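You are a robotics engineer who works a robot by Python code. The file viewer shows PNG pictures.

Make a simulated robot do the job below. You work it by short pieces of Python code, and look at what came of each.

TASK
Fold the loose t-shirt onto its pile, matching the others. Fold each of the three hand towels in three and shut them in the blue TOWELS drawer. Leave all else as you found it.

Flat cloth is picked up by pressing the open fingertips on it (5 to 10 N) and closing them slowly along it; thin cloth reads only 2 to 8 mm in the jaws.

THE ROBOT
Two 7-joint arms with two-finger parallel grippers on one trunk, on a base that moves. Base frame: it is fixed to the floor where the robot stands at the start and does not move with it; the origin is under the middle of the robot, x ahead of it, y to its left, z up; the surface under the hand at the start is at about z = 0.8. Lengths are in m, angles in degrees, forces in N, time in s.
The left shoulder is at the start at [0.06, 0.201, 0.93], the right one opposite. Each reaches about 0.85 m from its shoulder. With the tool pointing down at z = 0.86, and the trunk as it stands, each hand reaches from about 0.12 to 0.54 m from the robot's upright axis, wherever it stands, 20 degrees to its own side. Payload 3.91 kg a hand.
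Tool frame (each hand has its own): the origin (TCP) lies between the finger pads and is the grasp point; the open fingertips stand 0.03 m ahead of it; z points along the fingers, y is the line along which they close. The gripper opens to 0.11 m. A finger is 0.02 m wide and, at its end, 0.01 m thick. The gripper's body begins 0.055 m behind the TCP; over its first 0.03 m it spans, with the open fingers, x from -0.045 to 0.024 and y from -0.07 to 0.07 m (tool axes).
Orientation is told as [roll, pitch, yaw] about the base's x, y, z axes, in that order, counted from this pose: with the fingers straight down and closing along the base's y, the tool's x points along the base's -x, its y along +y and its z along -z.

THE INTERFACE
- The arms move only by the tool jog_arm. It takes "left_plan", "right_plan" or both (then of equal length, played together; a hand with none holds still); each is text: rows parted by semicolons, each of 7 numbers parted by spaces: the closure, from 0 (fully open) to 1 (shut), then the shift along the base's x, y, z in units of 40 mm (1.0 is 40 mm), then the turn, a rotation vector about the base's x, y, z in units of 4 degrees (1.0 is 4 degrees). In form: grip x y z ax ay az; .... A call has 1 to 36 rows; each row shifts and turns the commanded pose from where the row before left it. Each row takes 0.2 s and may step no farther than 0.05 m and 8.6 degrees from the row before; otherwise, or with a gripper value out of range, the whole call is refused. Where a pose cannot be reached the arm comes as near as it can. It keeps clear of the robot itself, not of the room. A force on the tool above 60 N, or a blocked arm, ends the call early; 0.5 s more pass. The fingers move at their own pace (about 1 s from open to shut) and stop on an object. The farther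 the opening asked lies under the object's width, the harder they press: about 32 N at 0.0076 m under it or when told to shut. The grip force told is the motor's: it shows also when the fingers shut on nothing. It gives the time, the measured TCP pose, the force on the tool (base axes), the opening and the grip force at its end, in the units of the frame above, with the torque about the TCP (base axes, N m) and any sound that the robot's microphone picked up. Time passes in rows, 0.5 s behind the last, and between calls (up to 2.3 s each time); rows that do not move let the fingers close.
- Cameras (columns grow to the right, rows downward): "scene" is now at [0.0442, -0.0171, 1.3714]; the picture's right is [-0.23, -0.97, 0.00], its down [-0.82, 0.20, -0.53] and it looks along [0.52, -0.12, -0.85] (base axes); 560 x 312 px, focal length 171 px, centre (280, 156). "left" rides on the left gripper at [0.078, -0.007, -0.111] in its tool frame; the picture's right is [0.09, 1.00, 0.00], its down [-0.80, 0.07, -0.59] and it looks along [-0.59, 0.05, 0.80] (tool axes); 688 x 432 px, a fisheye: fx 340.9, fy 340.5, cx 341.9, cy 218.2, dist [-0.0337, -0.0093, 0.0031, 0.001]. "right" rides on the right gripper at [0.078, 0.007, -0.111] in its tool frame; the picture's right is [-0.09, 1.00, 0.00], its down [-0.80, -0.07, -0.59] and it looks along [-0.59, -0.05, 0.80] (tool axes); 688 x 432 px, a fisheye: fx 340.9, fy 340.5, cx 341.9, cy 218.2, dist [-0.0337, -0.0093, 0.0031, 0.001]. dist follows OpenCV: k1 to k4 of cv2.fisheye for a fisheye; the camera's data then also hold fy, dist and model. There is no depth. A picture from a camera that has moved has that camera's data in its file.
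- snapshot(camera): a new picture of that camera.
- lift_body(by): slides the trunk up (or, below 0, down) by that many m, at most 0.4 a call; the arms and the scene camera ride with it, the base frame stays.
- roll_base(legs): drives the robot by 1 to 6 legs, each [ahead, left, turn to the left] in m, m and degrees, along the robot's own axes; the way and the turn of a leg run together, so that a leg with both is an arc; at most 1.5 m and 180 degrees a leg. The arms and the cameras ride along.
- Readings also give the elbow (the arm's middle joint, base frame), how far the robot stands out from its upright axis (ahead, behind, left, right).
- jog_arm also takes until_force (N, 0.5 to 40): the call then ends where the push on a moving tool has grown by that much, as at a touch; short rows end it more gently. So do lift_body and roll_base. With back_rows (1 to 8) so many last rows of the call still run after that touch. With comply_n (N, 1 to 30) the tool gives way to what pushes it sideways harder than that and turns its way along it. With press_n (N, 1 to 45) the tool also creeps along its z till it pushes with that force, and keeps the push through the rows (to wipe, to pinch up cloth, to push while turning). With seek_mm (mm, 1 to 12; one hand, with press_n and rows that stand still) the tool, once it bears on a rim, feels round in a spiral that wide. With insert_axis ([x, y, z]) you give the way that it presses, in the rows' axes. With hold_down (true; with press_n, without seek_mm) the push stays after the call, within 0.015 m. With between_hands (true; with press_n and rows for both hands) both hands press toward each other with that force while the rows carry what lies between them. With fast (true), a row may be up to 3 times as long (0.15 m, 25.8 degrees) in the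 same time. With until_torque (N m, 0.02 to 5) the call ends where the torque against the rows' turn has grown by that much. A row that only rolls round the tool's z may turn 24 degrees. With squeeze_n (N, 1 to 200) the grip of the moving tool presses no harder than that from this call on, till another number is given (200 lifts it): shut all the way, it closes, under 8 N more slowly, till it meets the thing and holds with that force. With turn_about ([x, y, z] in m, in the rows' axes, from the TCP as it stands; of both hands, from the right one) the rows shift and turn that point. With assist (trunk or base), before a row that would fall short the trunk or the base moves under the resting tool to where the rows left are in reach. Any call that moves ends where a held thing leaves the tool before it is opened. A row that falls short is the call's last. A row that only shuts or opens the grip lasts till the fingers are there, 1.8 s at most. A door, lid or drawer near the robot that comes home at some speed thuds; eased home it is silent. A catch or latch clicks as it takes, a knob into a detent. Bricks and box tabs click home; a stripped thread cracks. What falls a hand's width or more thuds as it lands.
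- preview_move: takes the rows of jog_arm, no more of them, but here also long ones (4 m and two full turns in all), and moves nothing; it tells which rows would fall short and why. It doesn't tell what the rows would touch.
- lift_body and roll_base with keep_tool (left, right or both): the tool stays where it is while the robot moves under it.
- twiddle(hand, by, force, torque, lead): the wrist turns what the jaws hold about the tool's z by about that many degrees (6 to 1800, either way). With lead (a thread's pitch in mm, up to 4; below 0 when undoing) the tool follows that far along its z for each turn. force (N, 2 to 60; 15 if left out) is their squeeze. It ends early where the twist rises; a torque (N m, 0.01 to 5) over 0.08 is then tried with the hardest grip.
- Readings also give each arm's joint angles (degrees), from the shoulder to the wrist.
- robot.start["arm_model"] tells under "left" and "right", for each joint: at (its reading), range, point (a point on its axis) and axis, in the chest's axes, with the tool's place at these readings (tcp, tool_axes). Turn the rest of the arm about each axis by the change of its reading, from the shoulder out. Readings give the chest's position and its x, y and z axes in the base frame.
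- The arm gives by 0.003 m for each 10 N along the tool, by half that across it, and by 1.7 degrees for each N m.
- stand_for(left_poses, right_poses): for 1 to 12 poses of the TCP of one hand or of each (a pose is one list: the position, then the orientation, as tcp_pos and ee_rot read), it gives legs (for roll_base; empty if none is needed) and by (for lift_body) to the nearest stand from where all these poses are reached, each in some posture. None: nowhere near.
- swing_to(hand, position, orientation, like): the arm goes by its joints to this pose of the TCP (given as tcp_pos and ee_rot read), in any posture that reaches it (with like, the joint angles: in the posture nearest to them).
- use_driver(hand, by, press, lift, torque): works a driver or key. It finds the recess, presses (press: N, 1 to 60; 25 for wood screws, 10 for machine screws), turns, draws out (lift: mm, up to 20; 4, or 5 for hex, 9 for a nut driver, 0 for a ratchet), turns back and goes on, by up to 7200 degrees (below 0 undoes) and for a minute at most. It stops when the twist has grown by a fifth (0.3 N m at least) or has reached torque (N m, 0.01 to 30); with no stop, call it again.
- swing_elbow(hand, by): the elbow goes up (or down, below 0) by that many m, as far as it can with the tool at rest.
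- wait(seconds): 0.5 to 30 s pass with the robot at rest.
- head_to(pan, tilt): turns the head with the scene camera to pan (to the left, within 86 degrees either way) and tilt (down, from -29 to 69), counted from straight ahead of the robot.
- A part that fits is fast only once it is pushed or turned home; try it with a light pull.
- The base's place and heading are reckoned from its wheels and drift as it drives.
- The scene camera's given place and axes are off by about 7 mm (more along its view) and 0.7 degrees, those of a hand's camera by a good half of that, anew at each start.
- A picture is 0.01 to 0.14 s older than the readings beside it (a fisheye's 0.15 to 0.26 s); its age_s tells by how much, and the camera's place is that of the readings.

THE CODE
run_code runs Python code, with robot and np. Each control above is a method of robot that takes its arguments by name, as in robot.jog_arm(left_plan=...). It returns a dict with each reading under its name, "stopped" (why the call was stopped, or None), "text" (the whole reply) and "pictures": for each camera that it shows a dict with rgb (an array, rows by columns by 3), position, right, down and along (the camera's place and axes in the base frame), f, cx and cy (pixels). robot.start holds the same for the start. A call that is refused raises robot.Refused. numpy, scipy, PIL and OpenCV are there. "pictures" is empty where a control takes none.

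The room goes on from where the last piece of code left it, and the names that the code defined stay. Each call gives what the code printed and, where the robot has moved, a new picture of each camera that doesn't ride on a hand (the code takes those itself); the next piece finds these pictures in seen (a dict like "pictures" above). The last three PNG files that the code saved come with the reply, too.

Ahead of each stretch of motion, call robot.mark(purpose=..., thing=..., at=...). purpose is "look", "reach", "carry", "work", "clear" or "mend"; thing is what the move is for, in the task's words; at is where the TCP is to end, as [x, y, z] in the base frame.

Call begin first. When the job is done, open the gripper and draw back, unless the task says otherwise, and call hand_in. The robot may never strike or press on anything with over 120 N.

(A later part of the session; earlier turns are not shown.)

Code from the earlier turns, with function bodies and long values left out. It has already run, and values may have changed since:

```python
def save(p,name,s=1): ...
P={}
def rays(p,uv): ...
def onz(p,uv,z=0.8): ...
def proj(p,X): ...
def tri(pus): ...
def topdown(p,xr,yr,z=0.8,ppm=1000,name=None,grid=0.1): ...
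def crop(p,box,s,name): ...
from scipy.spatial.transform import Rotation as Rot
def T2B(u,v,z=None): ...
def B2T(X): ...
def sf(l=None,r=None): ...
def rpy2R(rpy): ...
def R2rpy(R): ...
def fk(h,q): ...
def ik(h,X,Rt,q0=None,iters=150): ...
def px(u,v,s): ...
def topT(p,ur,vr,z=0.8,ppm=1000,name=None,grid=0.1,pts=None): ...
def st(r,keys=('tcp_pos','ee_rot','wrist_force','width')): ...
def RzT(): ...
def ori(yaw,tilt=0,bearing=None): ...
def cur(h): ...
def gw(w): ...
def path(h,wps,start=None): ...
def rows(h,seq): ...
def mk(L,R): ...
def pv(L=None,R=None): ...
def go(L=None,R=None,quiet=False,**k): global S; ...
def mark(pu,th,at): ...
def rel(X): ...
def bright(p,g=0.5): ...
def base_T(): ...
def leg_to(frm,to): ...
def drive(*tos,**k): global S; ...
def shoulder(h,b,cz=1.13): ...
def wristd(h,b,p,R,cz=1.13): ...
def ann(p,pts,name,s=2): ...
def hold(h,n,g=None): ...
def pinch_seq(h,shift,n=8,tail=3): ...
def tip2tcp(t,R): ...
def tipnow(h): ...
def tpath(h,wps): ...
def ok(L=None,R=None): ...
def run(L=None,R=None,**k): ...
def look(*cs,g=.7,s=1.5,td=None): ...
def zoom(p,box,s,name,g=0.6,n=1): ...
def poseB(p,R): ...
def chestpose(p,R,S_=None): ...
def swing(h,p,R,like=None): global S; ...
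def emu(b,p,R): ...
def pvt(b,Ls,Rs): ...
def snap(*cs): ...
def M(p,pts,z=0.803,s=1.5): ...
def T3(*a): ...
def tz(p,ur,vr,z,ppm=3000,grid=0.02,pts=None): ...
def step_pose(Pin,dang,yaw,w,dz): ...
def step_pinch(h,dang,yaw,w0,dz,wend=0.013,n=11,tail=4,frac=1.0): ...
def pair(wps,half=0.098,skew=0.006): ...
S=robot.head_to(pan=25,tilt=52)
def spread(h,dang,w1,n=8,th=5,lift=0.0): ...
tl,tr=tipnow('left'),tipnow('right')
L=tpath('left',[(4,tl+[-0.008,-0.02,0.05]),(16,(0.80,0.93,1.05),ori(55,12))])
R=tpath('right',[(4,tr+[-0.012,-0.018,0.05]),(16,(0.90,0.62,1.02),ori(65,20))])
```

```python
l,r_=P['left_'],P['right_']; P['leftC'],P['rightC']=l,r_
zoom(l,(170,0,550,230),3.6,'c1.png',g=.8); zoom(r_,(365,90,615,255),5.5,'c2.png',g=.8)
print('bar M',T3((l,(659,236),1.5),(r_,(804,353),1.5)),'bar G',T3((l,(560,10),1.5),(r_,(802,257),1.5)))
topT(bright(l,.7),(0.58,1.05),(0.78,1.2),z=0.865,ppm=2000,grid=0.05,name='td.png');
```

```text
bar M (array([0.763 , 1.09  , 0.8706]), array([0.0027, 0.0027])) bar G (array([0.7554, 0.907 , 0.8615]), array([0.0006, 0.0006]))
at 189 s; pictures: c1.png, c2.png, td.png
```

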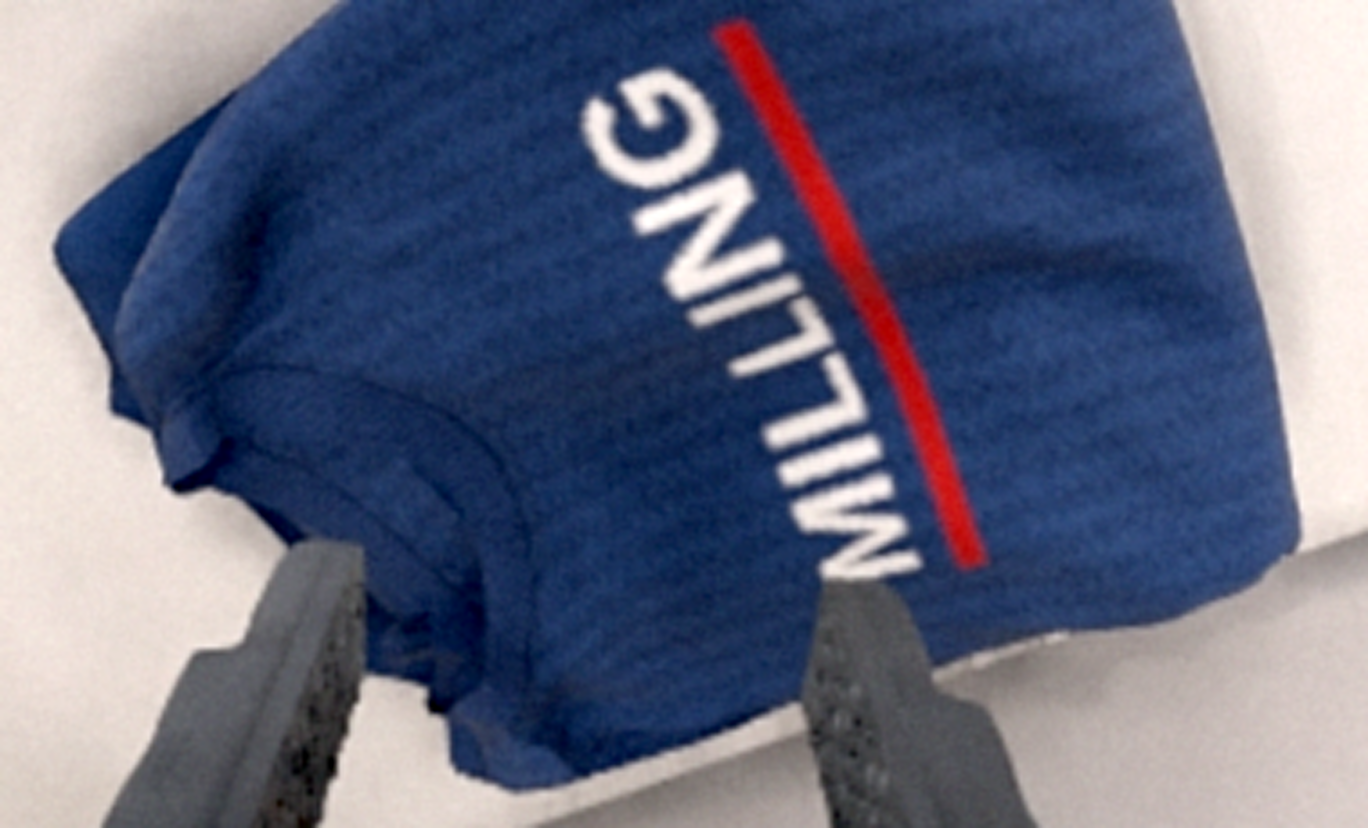

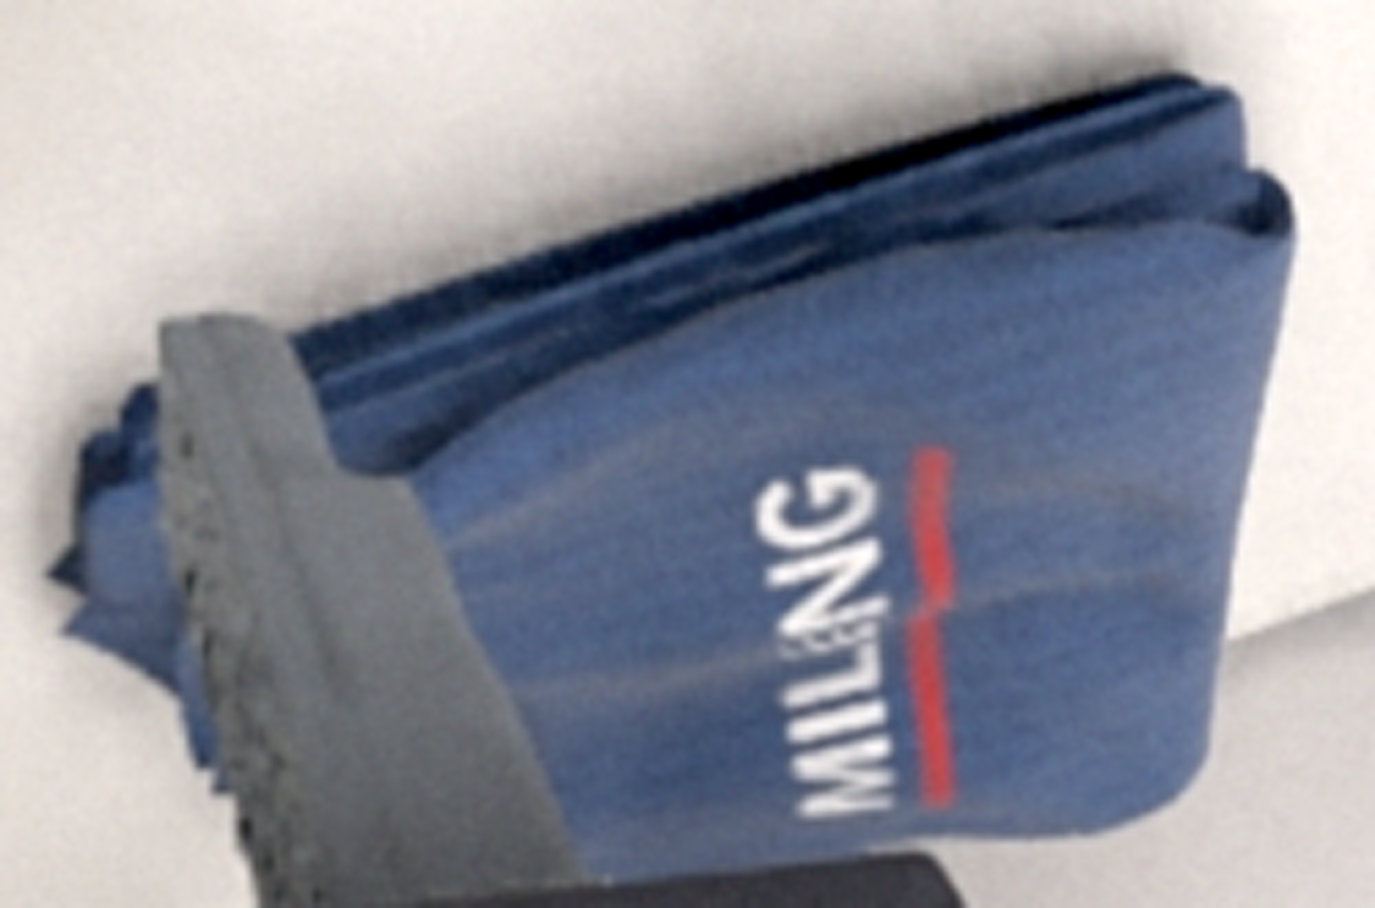

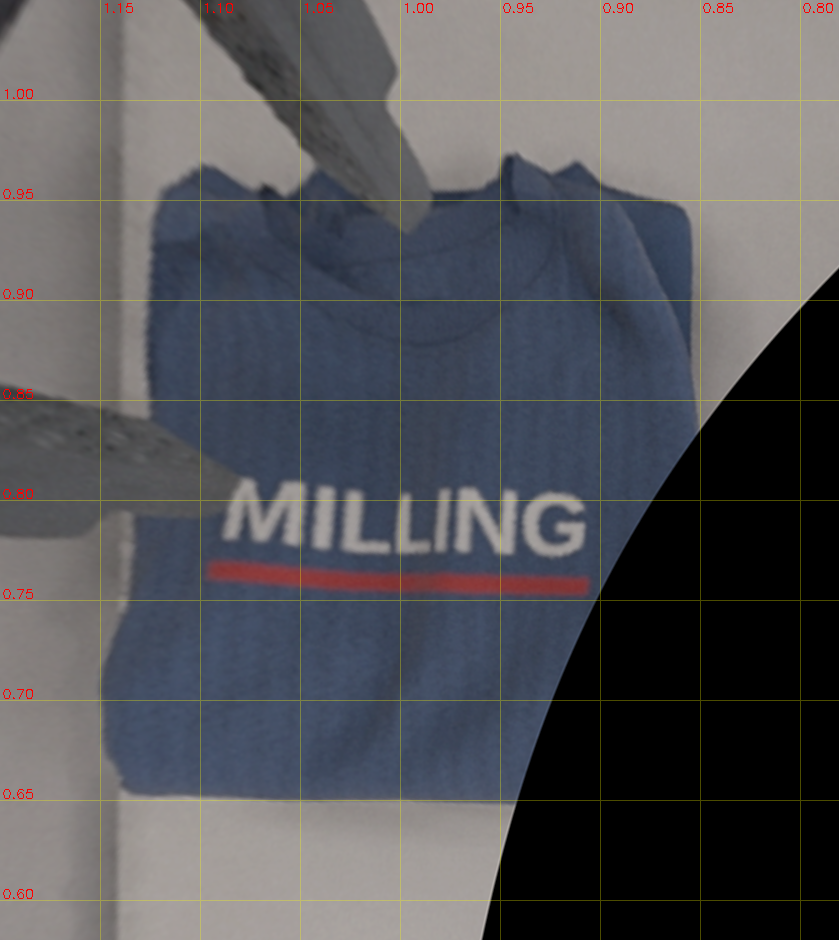

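```python
def stroke(h,dang,w1,n=9,dz=0.004):
    """inner finger stays and bears, outer one opens along dang and ends dz higher"""
    p,R=cur(h); w0=S[h+'_width']; t=p+0.03*R[:,2]; d=np.array([np.cos(np.radians(dang)),np.sin(np.radians(dang)),0])
    y=R[:,1]*np.sign(R[:,1]@d); Pin=t-y*w0/2; out=[]
    for i in range(1,n+3):
        wc=w0+(w1-w0)*min(1,i/n); wa=w0+(w1-w0)*min(1,max(0,i-1)/n)
        out.append((tip2tcp(Pin+y*wa/2,R),R,gw(wc)))
    return out
def lean(R,dang,deg):
    d=np.array([np.cos(np.radians(dang)),np.sin(np.radians(dang)),0])
    return Rot.from_rotvec(-np.radians(deg)*np.cross([0,0,1],d)).as_matrix()@R   # raises the finger on the dang side
Rs=lean(ori(35,14),-55,2.5)
mark('work','loose t-shirt',(0.91,0.90,0.88))
run(tpath('left',[(7,(0.888,0.928,0.90),Rs,gw(0.004)),(11,(0.89,0.927,0.857))]))
go(hold('left',5),None,press_n=4)
look('left','right');
```

```text
t 192.0 stopped None base [0.5499, 0.2176, 22.9] T [0.4969 0.3207] chest z 1.1292
  left T [0.8834 0.9242 0.8858] rpyT [ -2.6 -13.8  35.6] F [0.1, 0.0, -0.2] w 0.004 gf 0.1 q [14.8, 60.6, 8.0, 63.9, -32.2, 42.1, 8.7]
  right T [0.8961 0.6104 1.0478] rpyT [  0.  -20.2  65. ] F [0.2, 0.0, 0.5] w 0.058 gf 0.0 q [-20.4, 38.5, 13.3, 98.4, -40.2, 40.0, 26.3]
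  >> ["left joints allow a turn about the tool's z of: [190.0, -210.0]"]
t 193.3 stopped None base [0.5498, 0.2176, 22.9] T [0.4968 0.3207] chest z 1.1292
  left T [0.8841 0.924  0.8803] rpyT [ -2.6 -13.8  35.6] F [-1.0, 0.0, 1.2] w 0.004 gf 0.0 q [14.8, 61.3, 7.8, 63.5, -32.2, 41.7, 8.7]
  right T [0.8961 0.6102 1.0479] rpyT [  0.  -20.2  65. ] F [0.3, 0.0, 0.3] w 0.058 gf 0.0 q [-20.4, 38.5, 13.3, 98.4, -40.2, 40.0, 26.3]
  >> ["left joints allow a turn about the tool's z of: [190.0, -210.0]"]
at 193 s; pictures: scene, left.png, right.png
```

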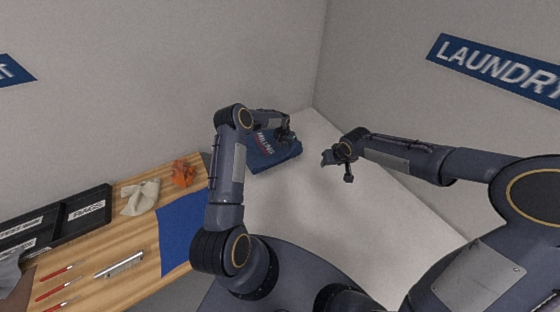

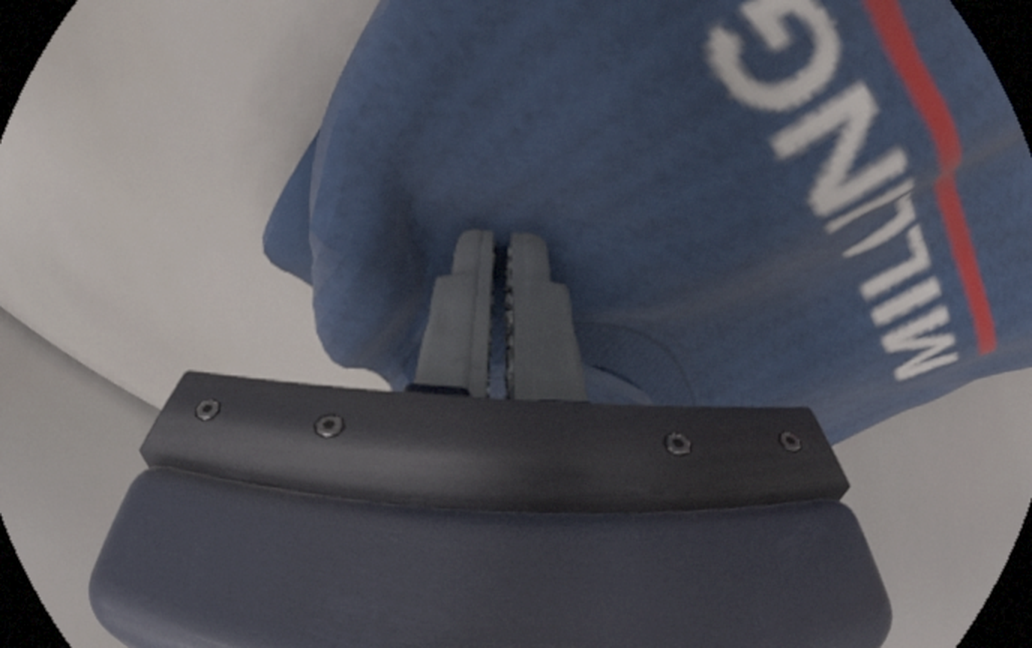

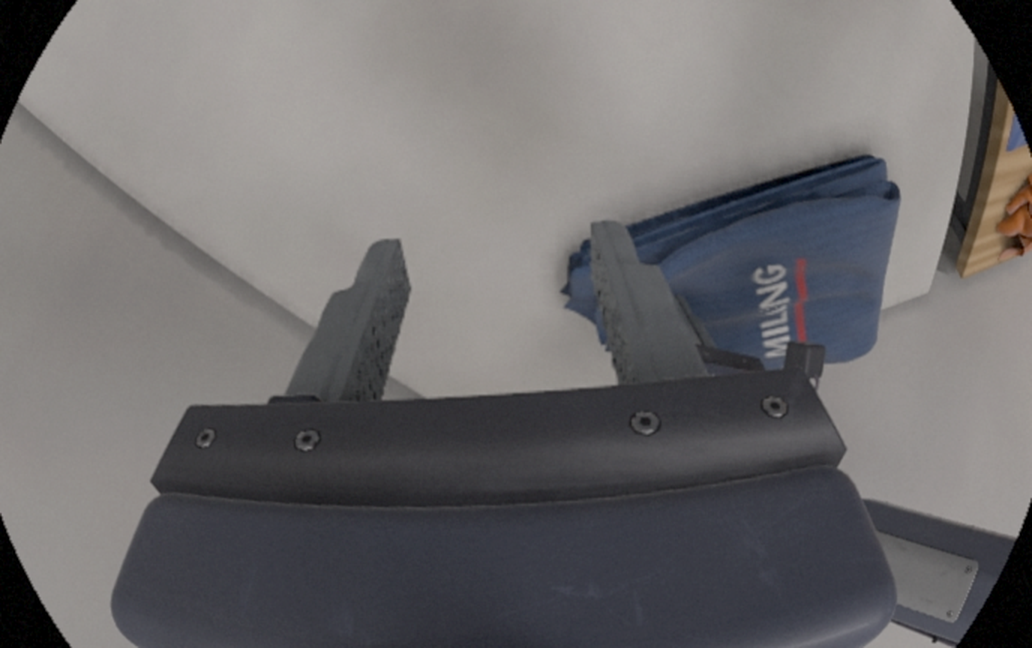

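```python
go(hold('left',3),None,press_n=4,quiet=True)
run(stroke('left',-55,0.07))
look('left');
t=tipnow('left')
run(tpath('left',[(3,t+[0,0,0.04]),(10,(0.88,1.0,0.96),ori(60,30),gw(0.02))]))
a,=snap('left'); save(bright(a,.7),'c1.png',1.5); a,=snap('right'); zoom(a,(365,90,615,255),5.5,'c2.png',g=.8)
```

```text
t 197.0 stopped None base [0.5499, 0.2176, 22.9] T [0.4969 0.3207] chest z 1.1292
  left T [0.9038 0.8981 0.8808] rpyT [ -2.7 -13.9  35.8] F [-1.0, 1.3, 2.0] w 0.07 gf 1.0 q [11.1, 61.9, 6.5, 64.5, -32.4, 41.0, 12.8]
  right T [0.8961 0.6102 1.0478] rpyT [  0.  -20.2  65. ] F [0.4, -0.1, 0.4] w 0.058 gf 0.1 q [-20.4, 38.5, 13.3, 98.4, -40.2, 40.0, 26.2]
  >> ["left joints allow a turn about the tool's z of: [200.0, -200.0]"]
t 199.5 stopped None base [0.5499, 0.2176, 22.9] T [0.4969 0.3207] chest z 1.1292
  left T [0.8729 0.9866 0.9856] rpyT [  0.2 -30.1  59.4] F [0.0, 0.5, 0.4] w 0.0198 gf 0.1 q [3.2, 50.1, -10.2, 69.2, -36.0, 32.3, 39.0]
  right T [0.8961 0.6104 1.0478] rpyT [  0.1 -20.2  65. ] F [0.2, -0.2, 0.3] w 0.058 gf 0.2 q [-20.4, 38.5, 13.3, 98.4, -40.2, 40.0, 26.3]
  >> ["left joints allow a turn about the tool's z of: [220.0, -190.0]"]
at 199 s; pictures: scene, left.png, c1.png, c2.png
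```

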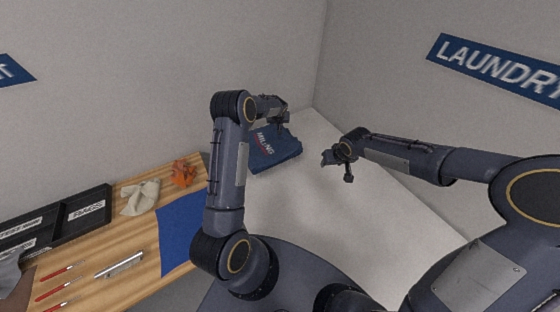

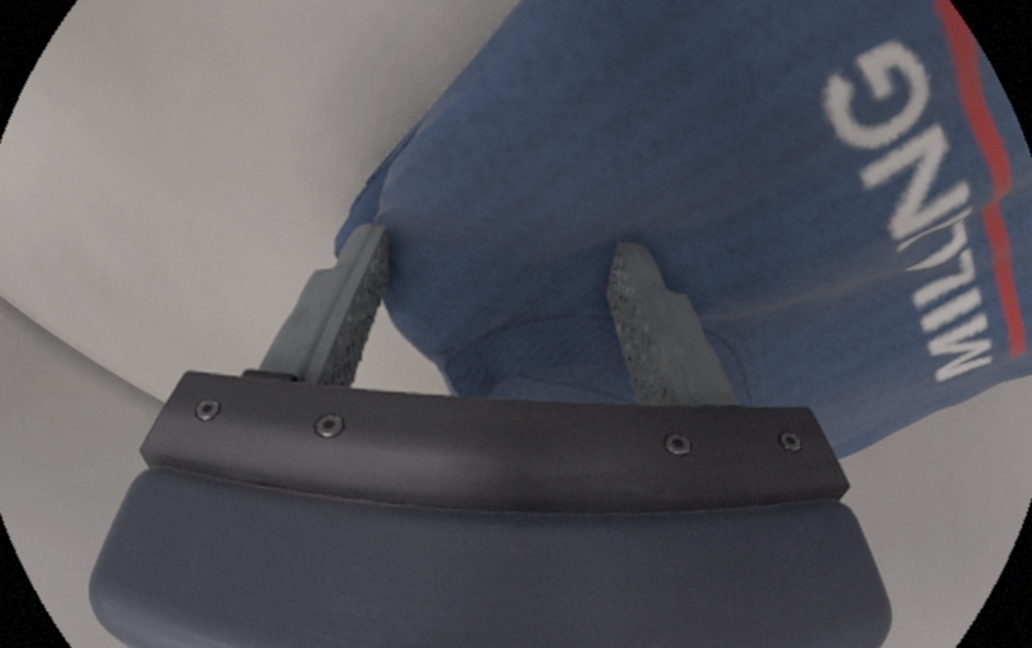

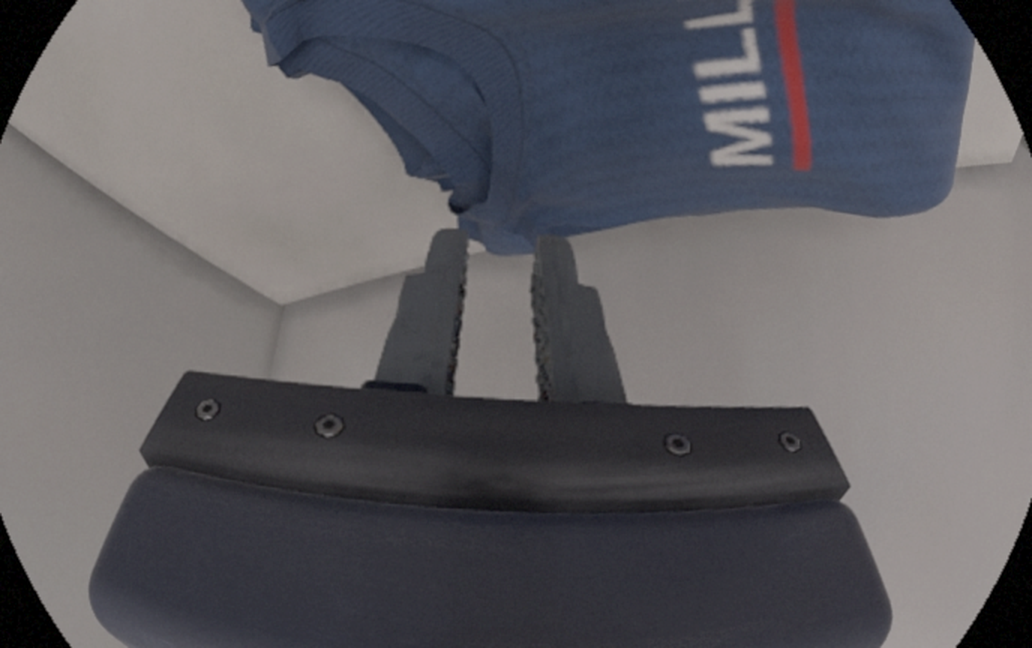

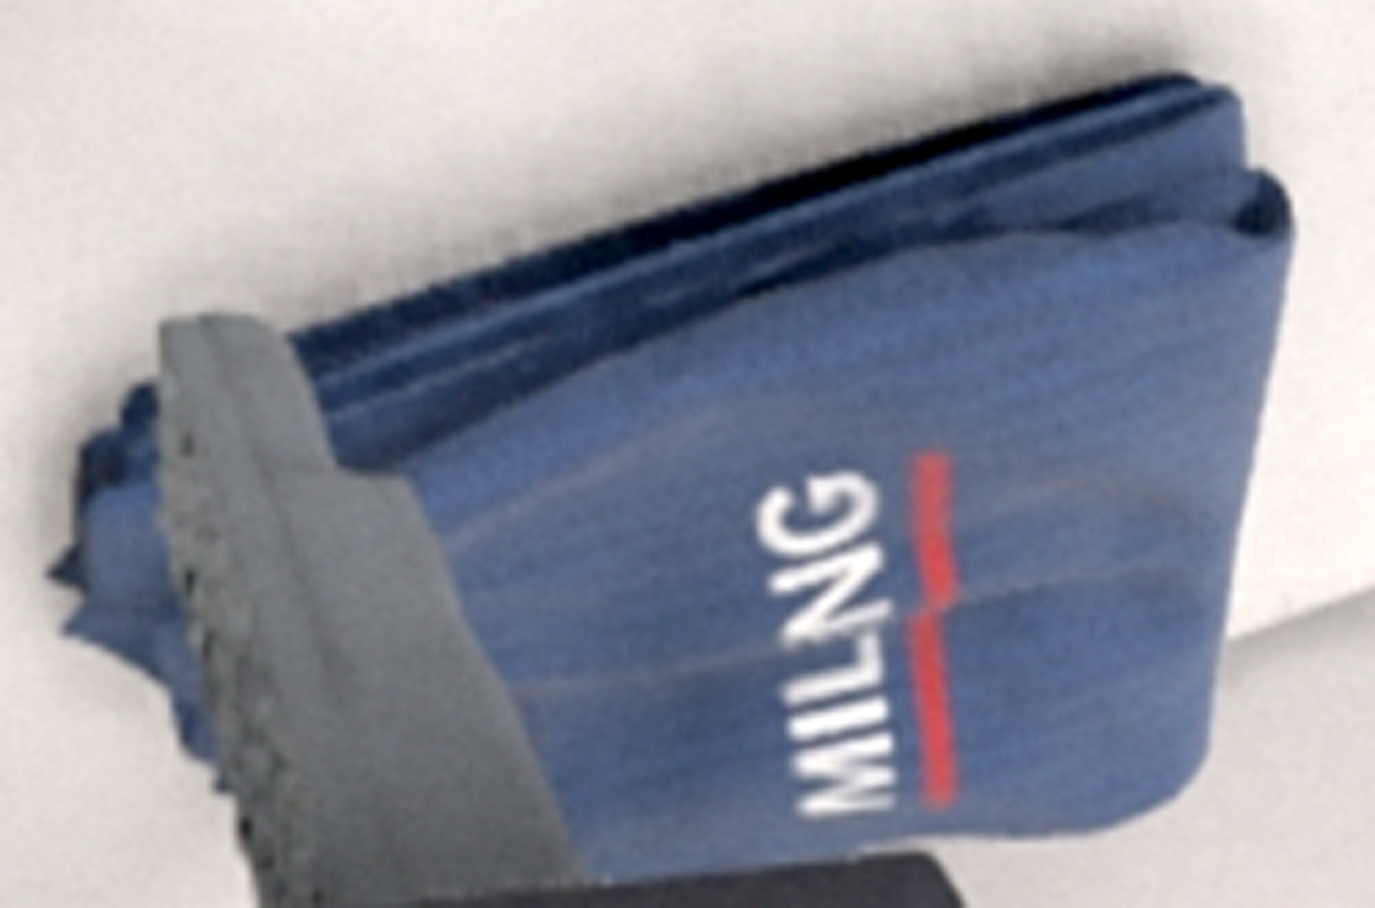

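```python
Rs=lean(ori(85,40),-5,2.5)
mark('work','loose t-shirt',(0.92,1.075,0.88))
run(tpath('left',[(5,(0.888,1.088,0.90),Rs,gw(0.004)),(9,(0.89,1.092,0.859))]))
go(hold('left',6),None,press_n=4)
run(stroke('left',-5,0.07))
look('left');
t=tipnow('left')
mark('clear','loose t-shirt',(0.82,0.92,1.06))
run(tpath('left',[(3,t+[0,-0.015,0.04]),(13,(0.85,0.93,1.04),ori(60,10),gw(0.05))]))
a,=snap('left'); zoom(a,(150,0,600,260),3,'c1.png',g=.8); topT(bright(a,.7),(0.58,1.05),(0.78,1.2),z=0.86,ppm=2000,grid=0.05,name='td.png');
```

```text
t 201.7 stopped None base [0.5499, 0.2176, 22.9] T [0.4969 0.3207] chest z 1.1292
  left T [0.888  1.0722 0.8818] rpyT [ -3.7 -39.8  87.8] F [-0.6, 0.9, 0.4] w 0.0036 gf 0.0 q [3.4, 76.2, -27.6, 42.4, -34.6, 32.4, 70.3]
  right T [0.8961 0.6101 1.0479] rpyT [  0.1 -20.2  65. ] F [0.1, 0.0, 0.4] w 0.058 gf 0.0 q [-20.4, 38.4, 13.3, 98.4, -40.2, 40.0, 26.3]
  >> ["left joints allow a turn about the tool's z of: [250.0, -130.0]"]
t 203.1 stopped None base [0.5498, 0.2175, 22.9] T [0.4968 0.3206] chest z 1.1292
  left T [0.8881 1.0749 0.8785] rpyT [ -3.6 -39.7  87.8] F [-1.5, -1.1, 2.9] w 0.0036 gf 0.4 q [4.1, 77.0, -27.2, 40.8, -34.4, 33.0, 69.6]
  right T [0.8962 0.61   1.0479] rpyT [  0.1 -20.2  65. ] F [0.2, 0.0, 0.4] w 0.058 gf 0.2 q [-20.4, 38.5, 13.3, 98.4, -40.2, 40.0, 26.3]
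  >> ["left joints allow a turn about the tool's z of: [250.0, -130.0]"]
t 206.1 stopped None base [0.5499, 0.2176, 22.9] T [0.4969 0.3207] chest z 1.1292
  left T [0.9207 1.0726 0.88  ] rpyT [ -3.2 -39.8  87.2] F [-1.3, 0.9, 2.6] w 0.0695 gf 0.4 q [5.1, 82.8, -24.9, 27.7, -32.8, 40.8, 66.2]
  right T [0.8962 0.6102 1.0479] rpyT [  0.1 -20.2  65. ] F [0.2, 0.0, 0.6] w 0.058 gf 0.1 q [-20.4, 38.5, 13.3, 98.4, -40.2, 40.0, 26.3]
  >> ["left joints allow a turn about the tool's z of: [240.0, -110.0]"]
t 209.7 stopped None base [0.5499, 0.2176, 22.9] T [0.4969 0.3207] chest z 1.1292
  left T [0.8471 0.925  1.0695] rpyT [ -0.2 -10.1  60. ] F [-0.5, 0.5, 0.2] w 0.0495 gf 0.0 q [1.3, 42.8, -5.3, 62.6, -21.7, 64.4, 27.5]
  right T [0.8962 0.6103 1.0478] rpyT [  0.1 -20.2  65. ] F [0.3, 0.0, 0.5] w 0.058 gf 0.0 q [-20.4, 38.5, 13.3, 98.4, -40.2, 40.0, 26.2]
  >> ["left joints allow a turn about the tool's z of: [210.0, -180.0]"]
at 210 s; pictures: scene, left.png, c1.png, td.png
```

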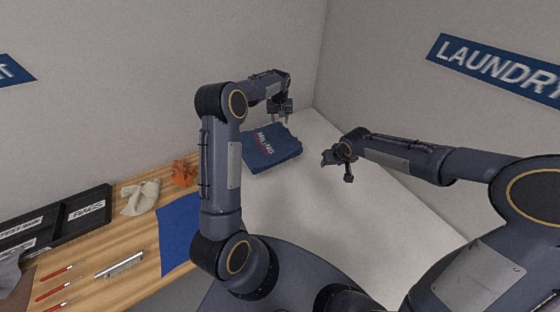

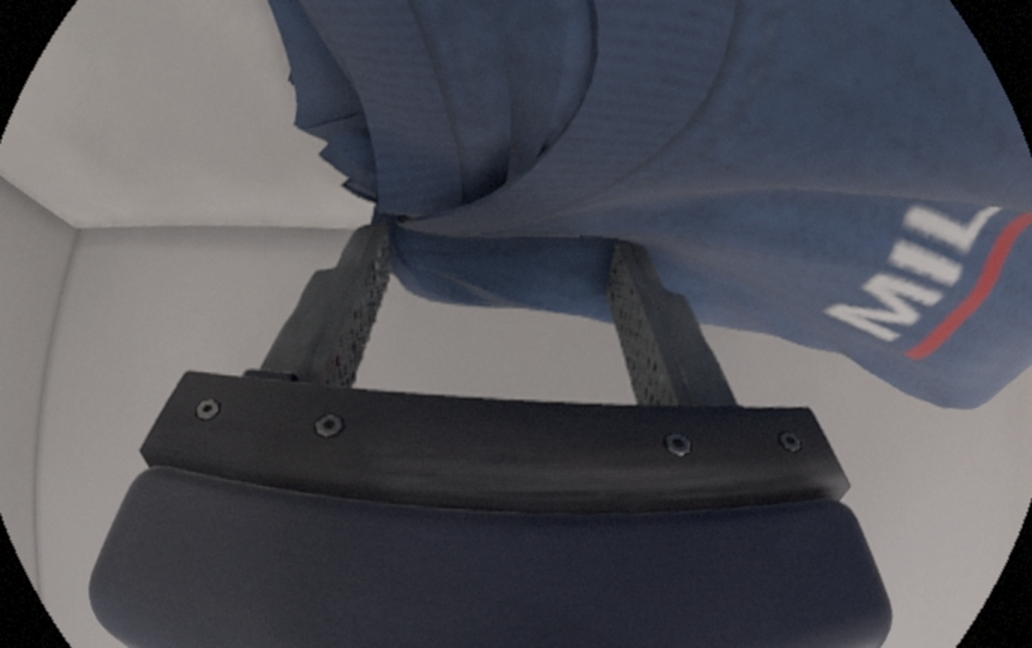

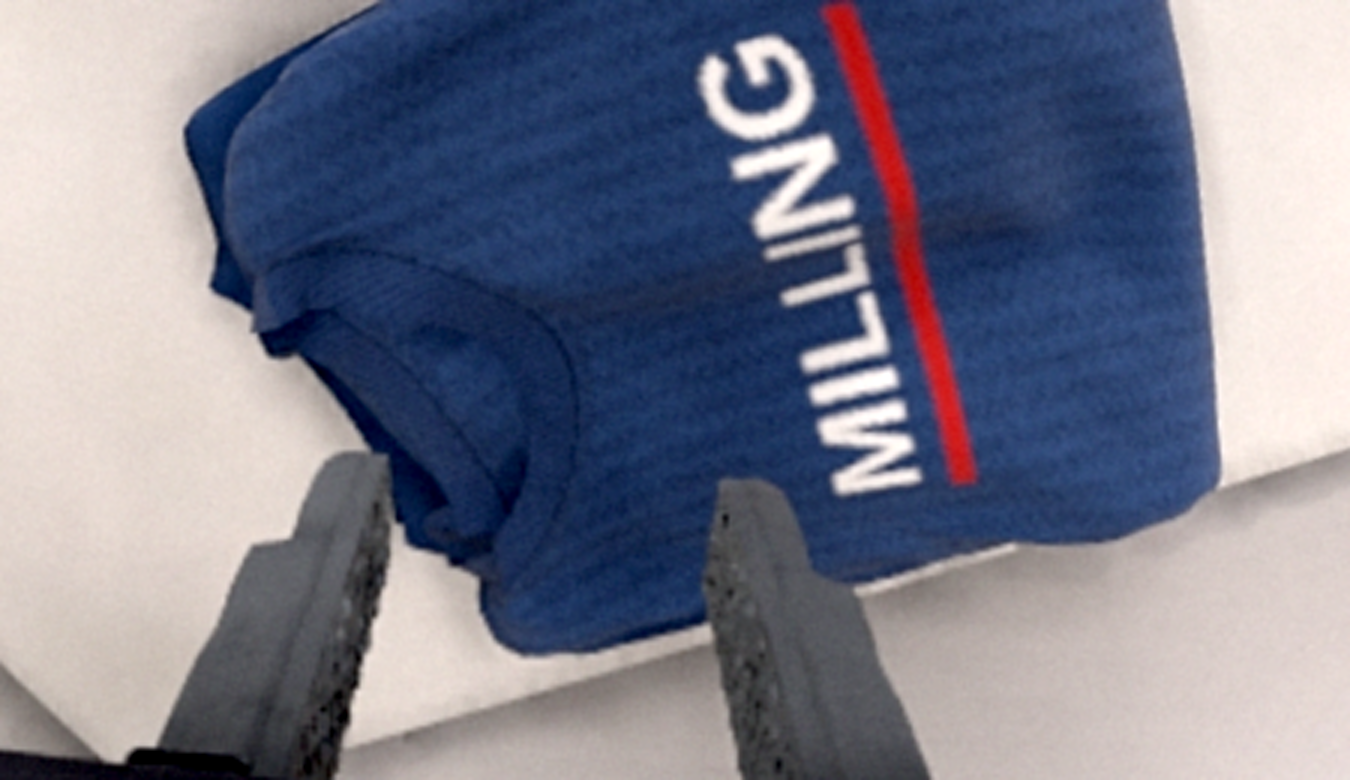

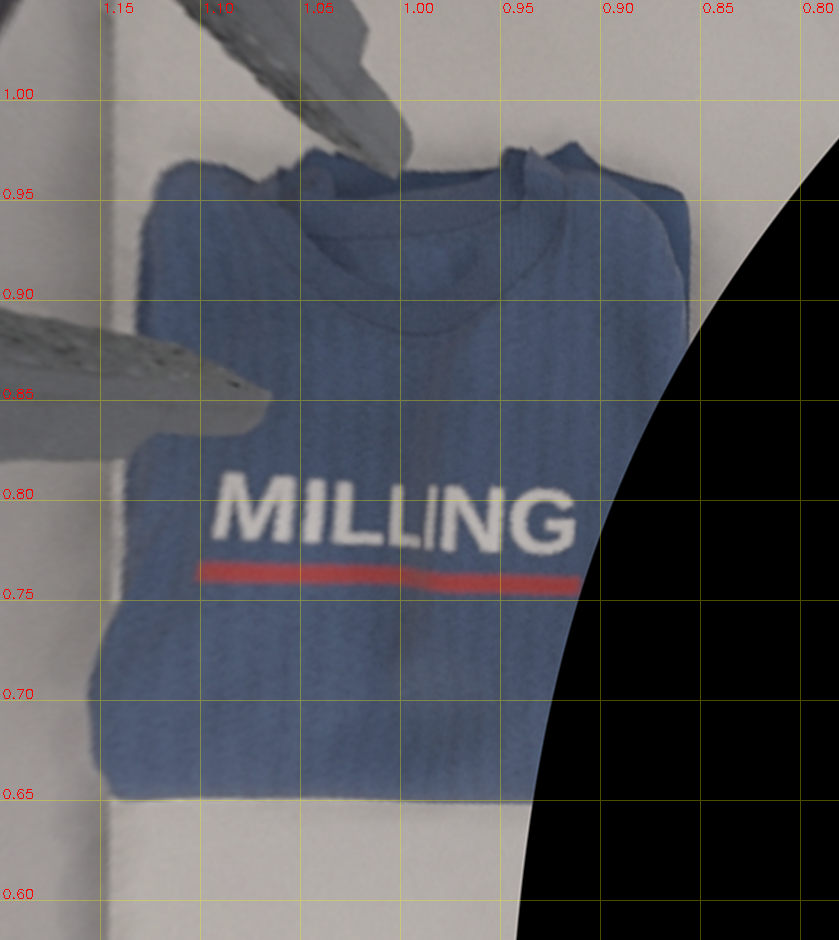

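```python
mark('reach','blue TOWELS drawer',(0.44,0.045,0.713))
drive((-0.31,0.22,0))
S=robot.head_to(pan=-12,tilt=42)
look('left','right','scene');
```

```text
t 213.9 stopped None base [-0.2682, 0.272, -11.3] T [-0.3161  0.2145] chest z 1.1292
  left T [0.3069 0.5255 1.0695] rpyT [ -0.3 -10.1  26. ] F [-0.5, 0.7, 0.0] w 0.0495 gf 0.1 q [1.4, 43.1, -5.3, 62.1, -21.7, 64.6, 27.4]
  right T [0.171  0.2365 1.0481] rpyT [  0.  -20.2  31. ] F [0.0, 0.1, 0.7] w 0.058 gf 0.1 q [-20.3, 38.6, 13.3, 98.2, -40.2, 40.0, 26.1]
at 215 s; pictures: scene, left.png, right.png, scene.png
```

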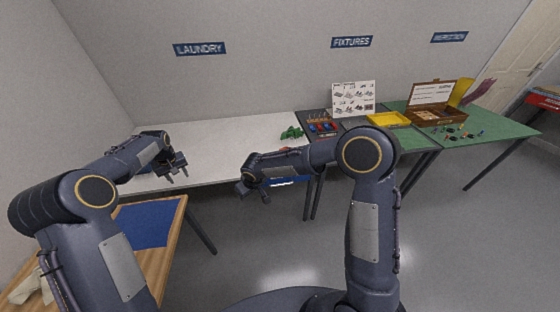

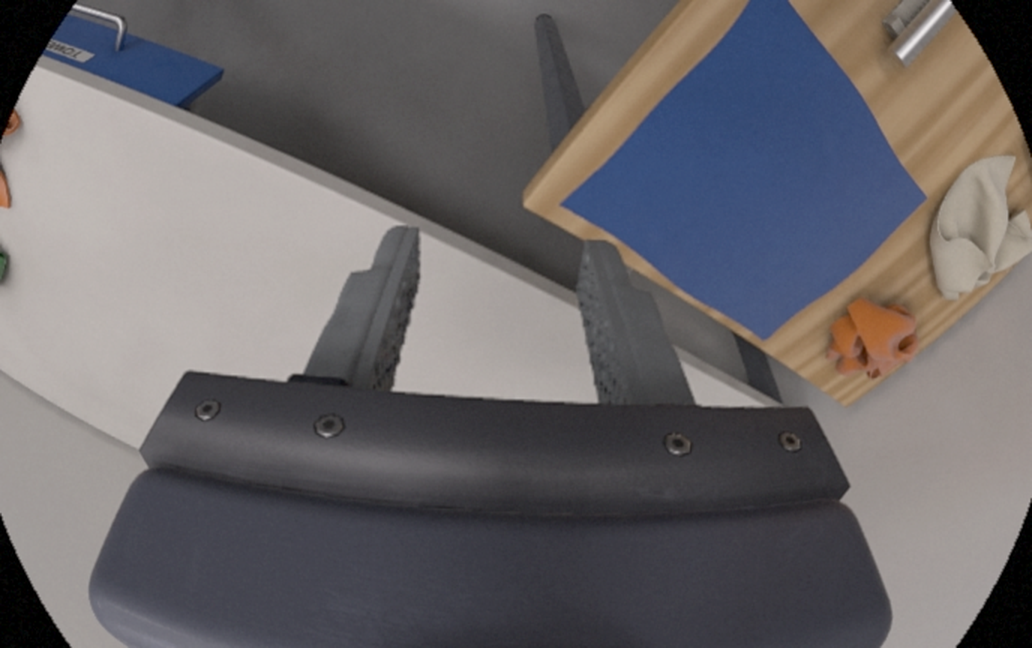

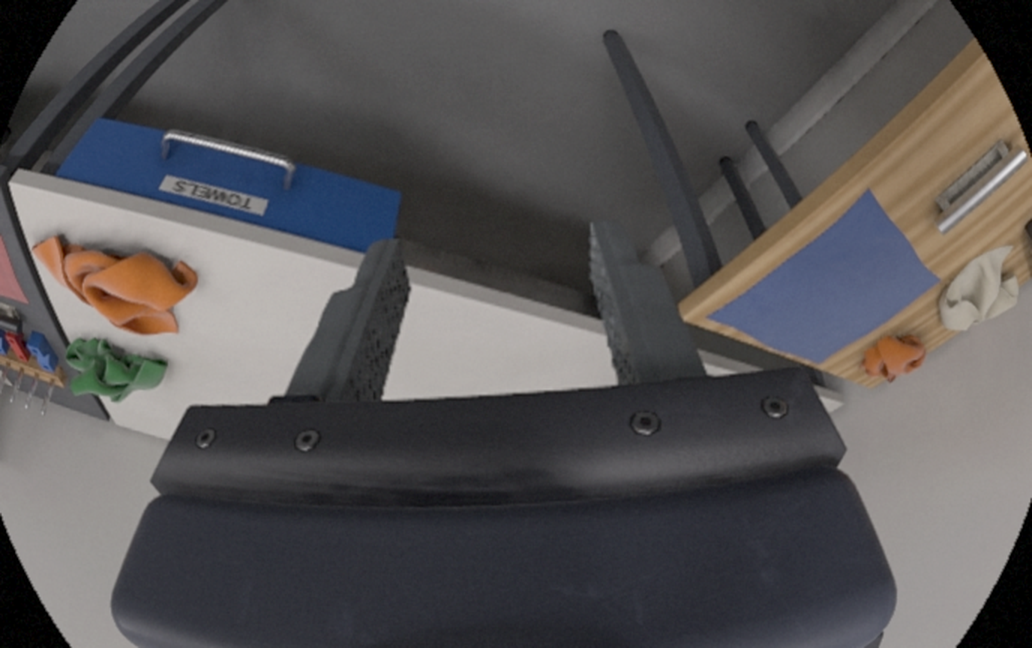

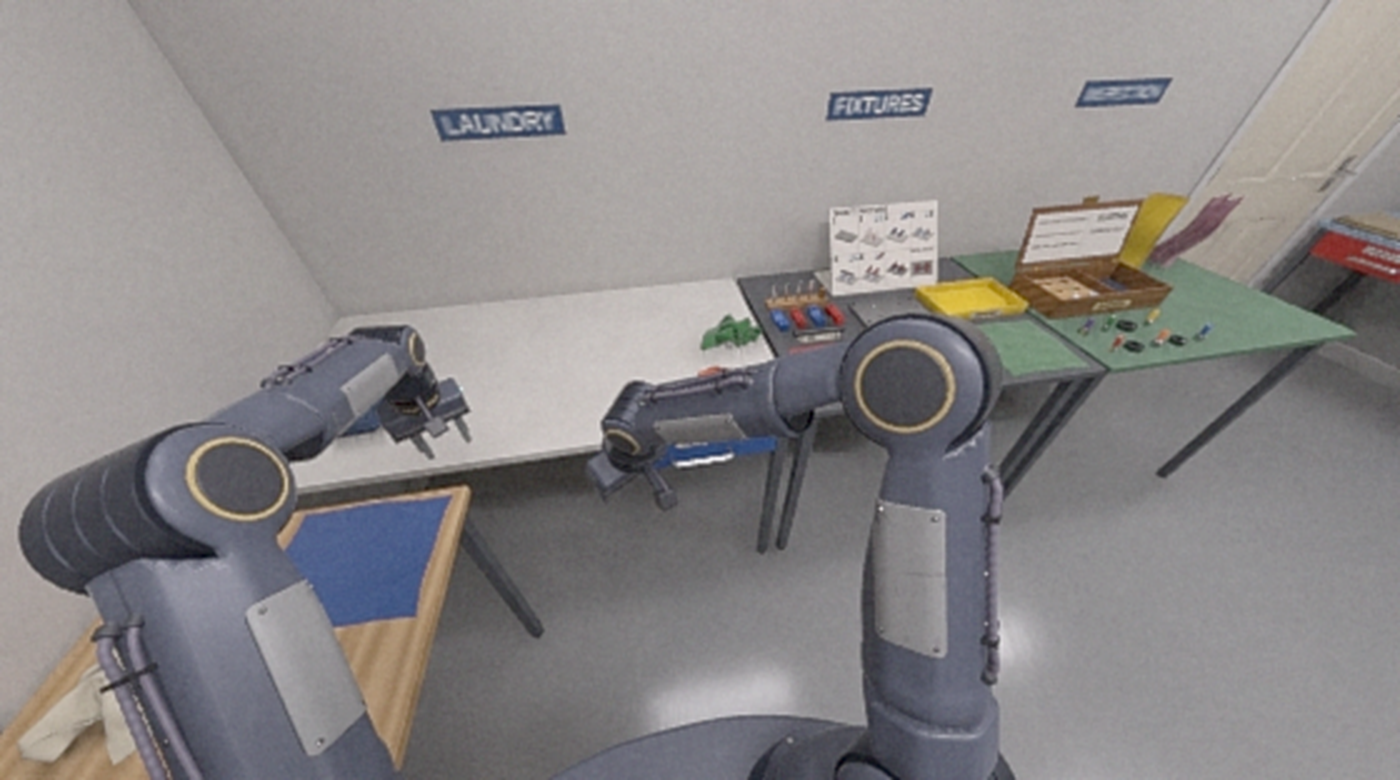

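```python
P['rD0']=P['right_']; P['lD0']=P['left_']
oD=ori(90,60,0)
run(None,tpath('right',[(8,(0.30,0.11,0.86),ori(65,35,10),gw(0.036)),(16,(0.385,0.045,0.745),oD)]))
a,=look('right',s=2); P['rD1']=a
zoom(P['rD0'],(20,60,290,190),5,'c1.png',g=.7)
```

```text
t 219.0 stopped None base [-0.2677, 0.2718, -11.3] T [-0.3156  0.2144] chest z 1.1289
  left T [0.3079 0.5256 1.0688] rpyT [ -0.2 -10.   26. ] F [-0.5, 0.7, 0.3] w 0.0495 gf 0.1 q [1.3, 42.8, -5.3, 62.5, -21.7, 64.4, 27.4]
  right T [0.3591 0.0447 0.7599] rpyT [-59.8   0.   90.2] F [0.2, 0.0, 1.3] w 0.036 gf 0.0 q [-31.7, 113.3, -70.0, 76.0, 3.4, -37.6, -25.5]
  >> ["right joints allow a turn about the tool's z of: [360.0, -150.0]"]
at 219 s; pictures: scene, right.png, c1.png
```

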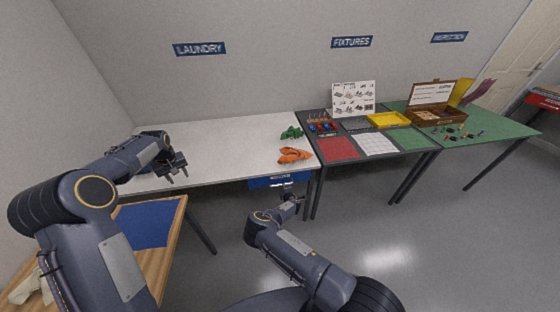

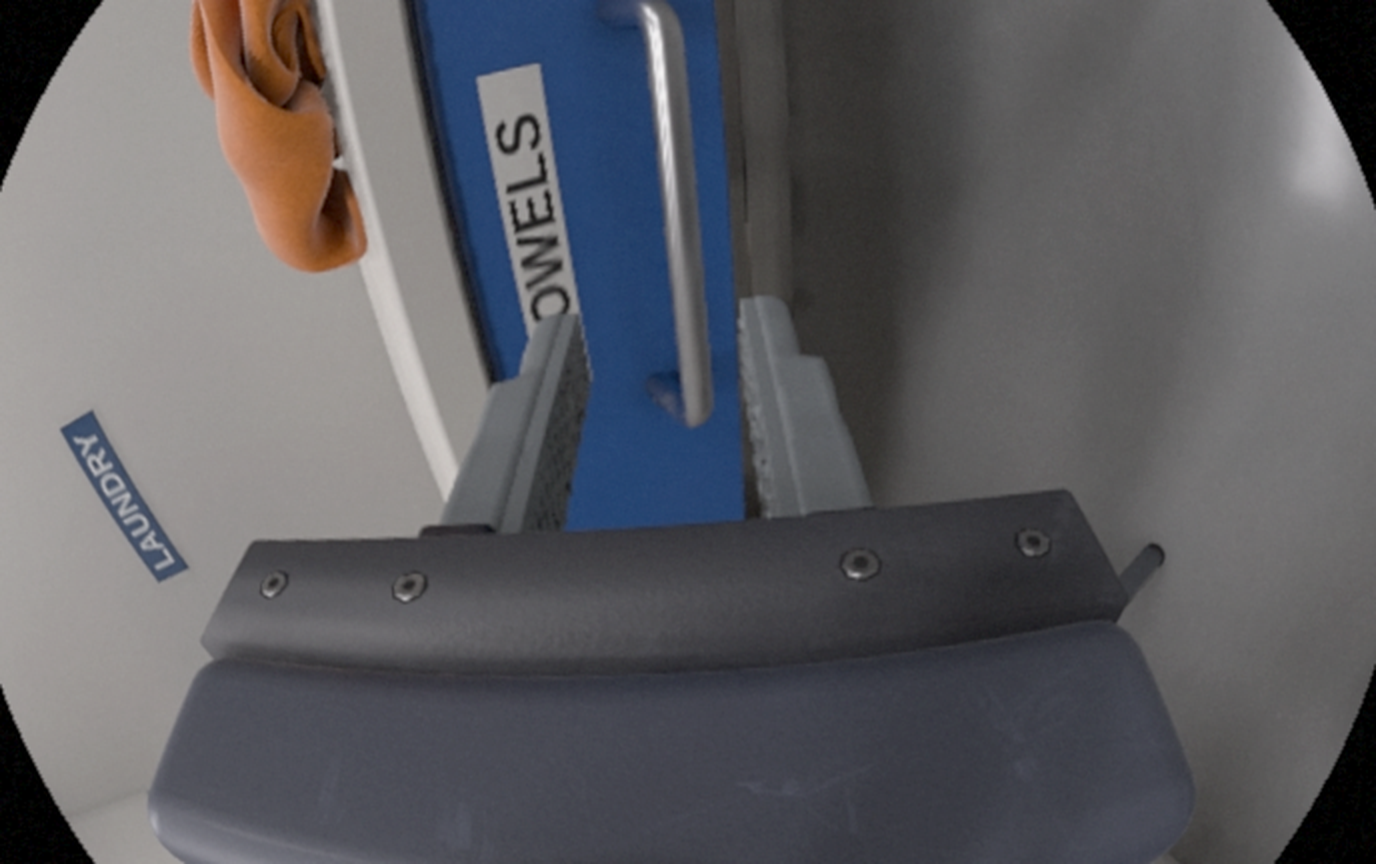

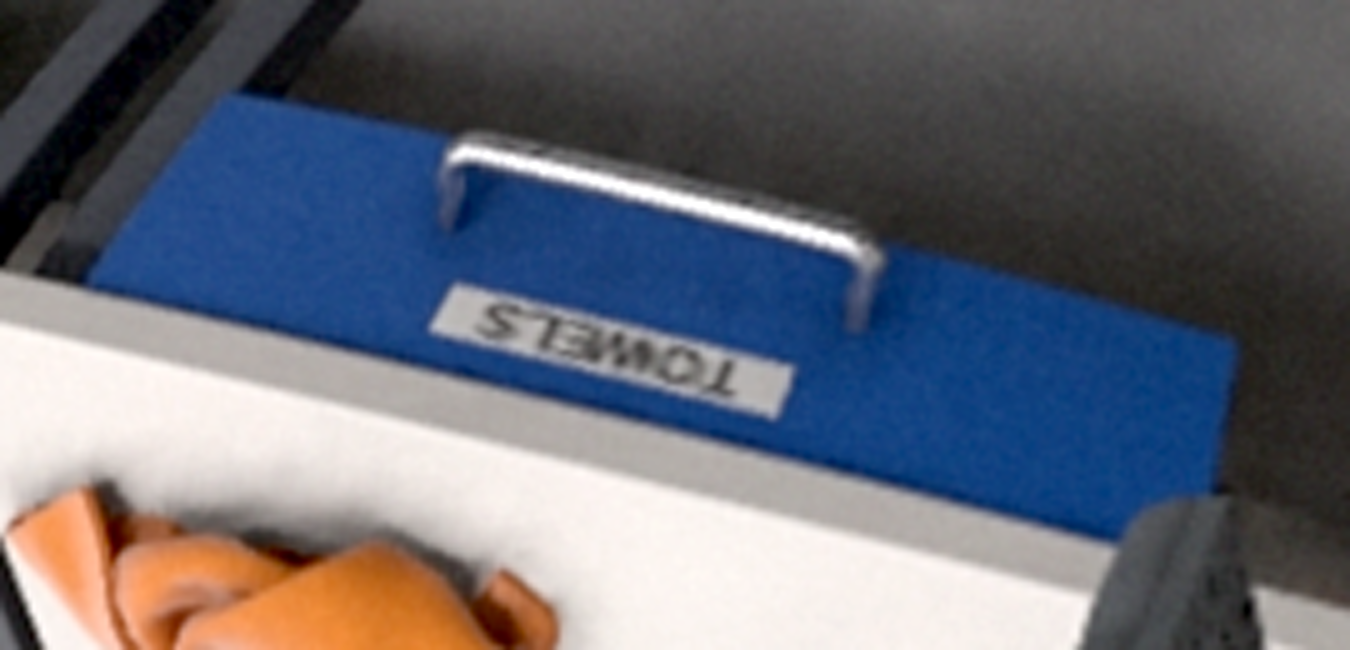

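```python
def Z(box,s,u,v): return [box[0]+(u+.5)/s-.5,box[1]+(v+.5)/s-.5]
def T2(*a):
    X,res=tri(list(a)); return B2T(X),np.round(res,4)
bx=(20,60,290,190)
print('bar R',T2((P['rD0'],Z(bx,5,458,150)),(P['rD1'],px(660,15,2))))
print('bar L',T2((P['rD0'],Z(bx,5,868,252)),(P['rD1'],px(697,410,2))))
print('post L foot',T2((P['rD0'],Z(bx,5,855,325)),(P['rD1'],px(660,388,2))))
print('label',T2((P['rD0'],Z(bx,5,457,283)),(P['rD1'],px(541,64,2))),T2((P['rD0'],Z(bx,5,428,328)),(P['rD1'],px(477,77,2))))
def onu(p,uv,u):
    d=rays(p,uv)[0]; o=B2T(p['position']); d=B2T(d); return o+d*(u-o[0])/d[0]
for q in [(230,92),(1237,342),(88,287),(1110,540)]: print(onu(P['rD0'],Z(bx,5,*q),0.487))
print(M(P['rD0'],[(10,183),(300,258),(600,335)],0.8))
```

```text
bar R (array([ 0.4456, -0.0311,  0.7058]), array([0.0005, 0.0005]))
bar L (array([0.4567, 0.1228, 0.6993]), array([0.0008, 0.0008]))
post L foot (array([0.4853, 0.1245, 0.7028]), array([0.0009, 0.0009]))
label (array([ 0.4799, -0.0188,  0.7329]), array([0.0001, 0.0001])) (array([ 0.4798, -0.0194,  0.7552]), array([0.0002, 0.0002]))
[ 0.487  -0.1754  0.6511]
[0.487  0.2588 0.6597]
[ 0.487  -0.1725  0.7633]
[0.487  0.2287 0.7676]
[[ 0.4729 -0.2253  0.8   ]
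 [ 0.4826  0.1655  0.8   ]
 [ 0.4832  0.5211  0.8   ]]
at 219 s; pictures: none, as the robot has not moved
```

```python
R=tpath('right',[(6,(0.459,0.047,0.6985),oD)])
R2=R+[(R[-1][0]+[-0.03*i,0,0],oD,1) for i in range(1,11)]
print(robot.preview_move(**mk(None,R2))['text'])
run(None,R,until_force=6)
look('right');
```

```text
every row is in reach
t 222.9 stopped None base [-0.2677, 0.2718, -11.3] T [-0.3156  0.2144] chest z 1.13
  left T [0.308  0.5253 1.0692] rpyT [ -0.2 -10.   26. ] F [-0.5, 0.5, -0.3] w 0.0495 gf 0.1 q [1.4, 42.8, -5.3, 62.6, -21.7, 64.3, 27.4]
  right T [0.4328 0.0476 0.7143] rpyT [-60.2  -0.1  90. ] F [0.0, 0.0, 1.4] w 0.036 gf 0.1 q [-13.1, 110.7, -58.7, 45.5, 8.5, -23.1, -51.2]
  >> ["right joints allow a turn about the tool's z of: [360.0, -140.0]"]
at 223 s; pictures: scene, right.png
```

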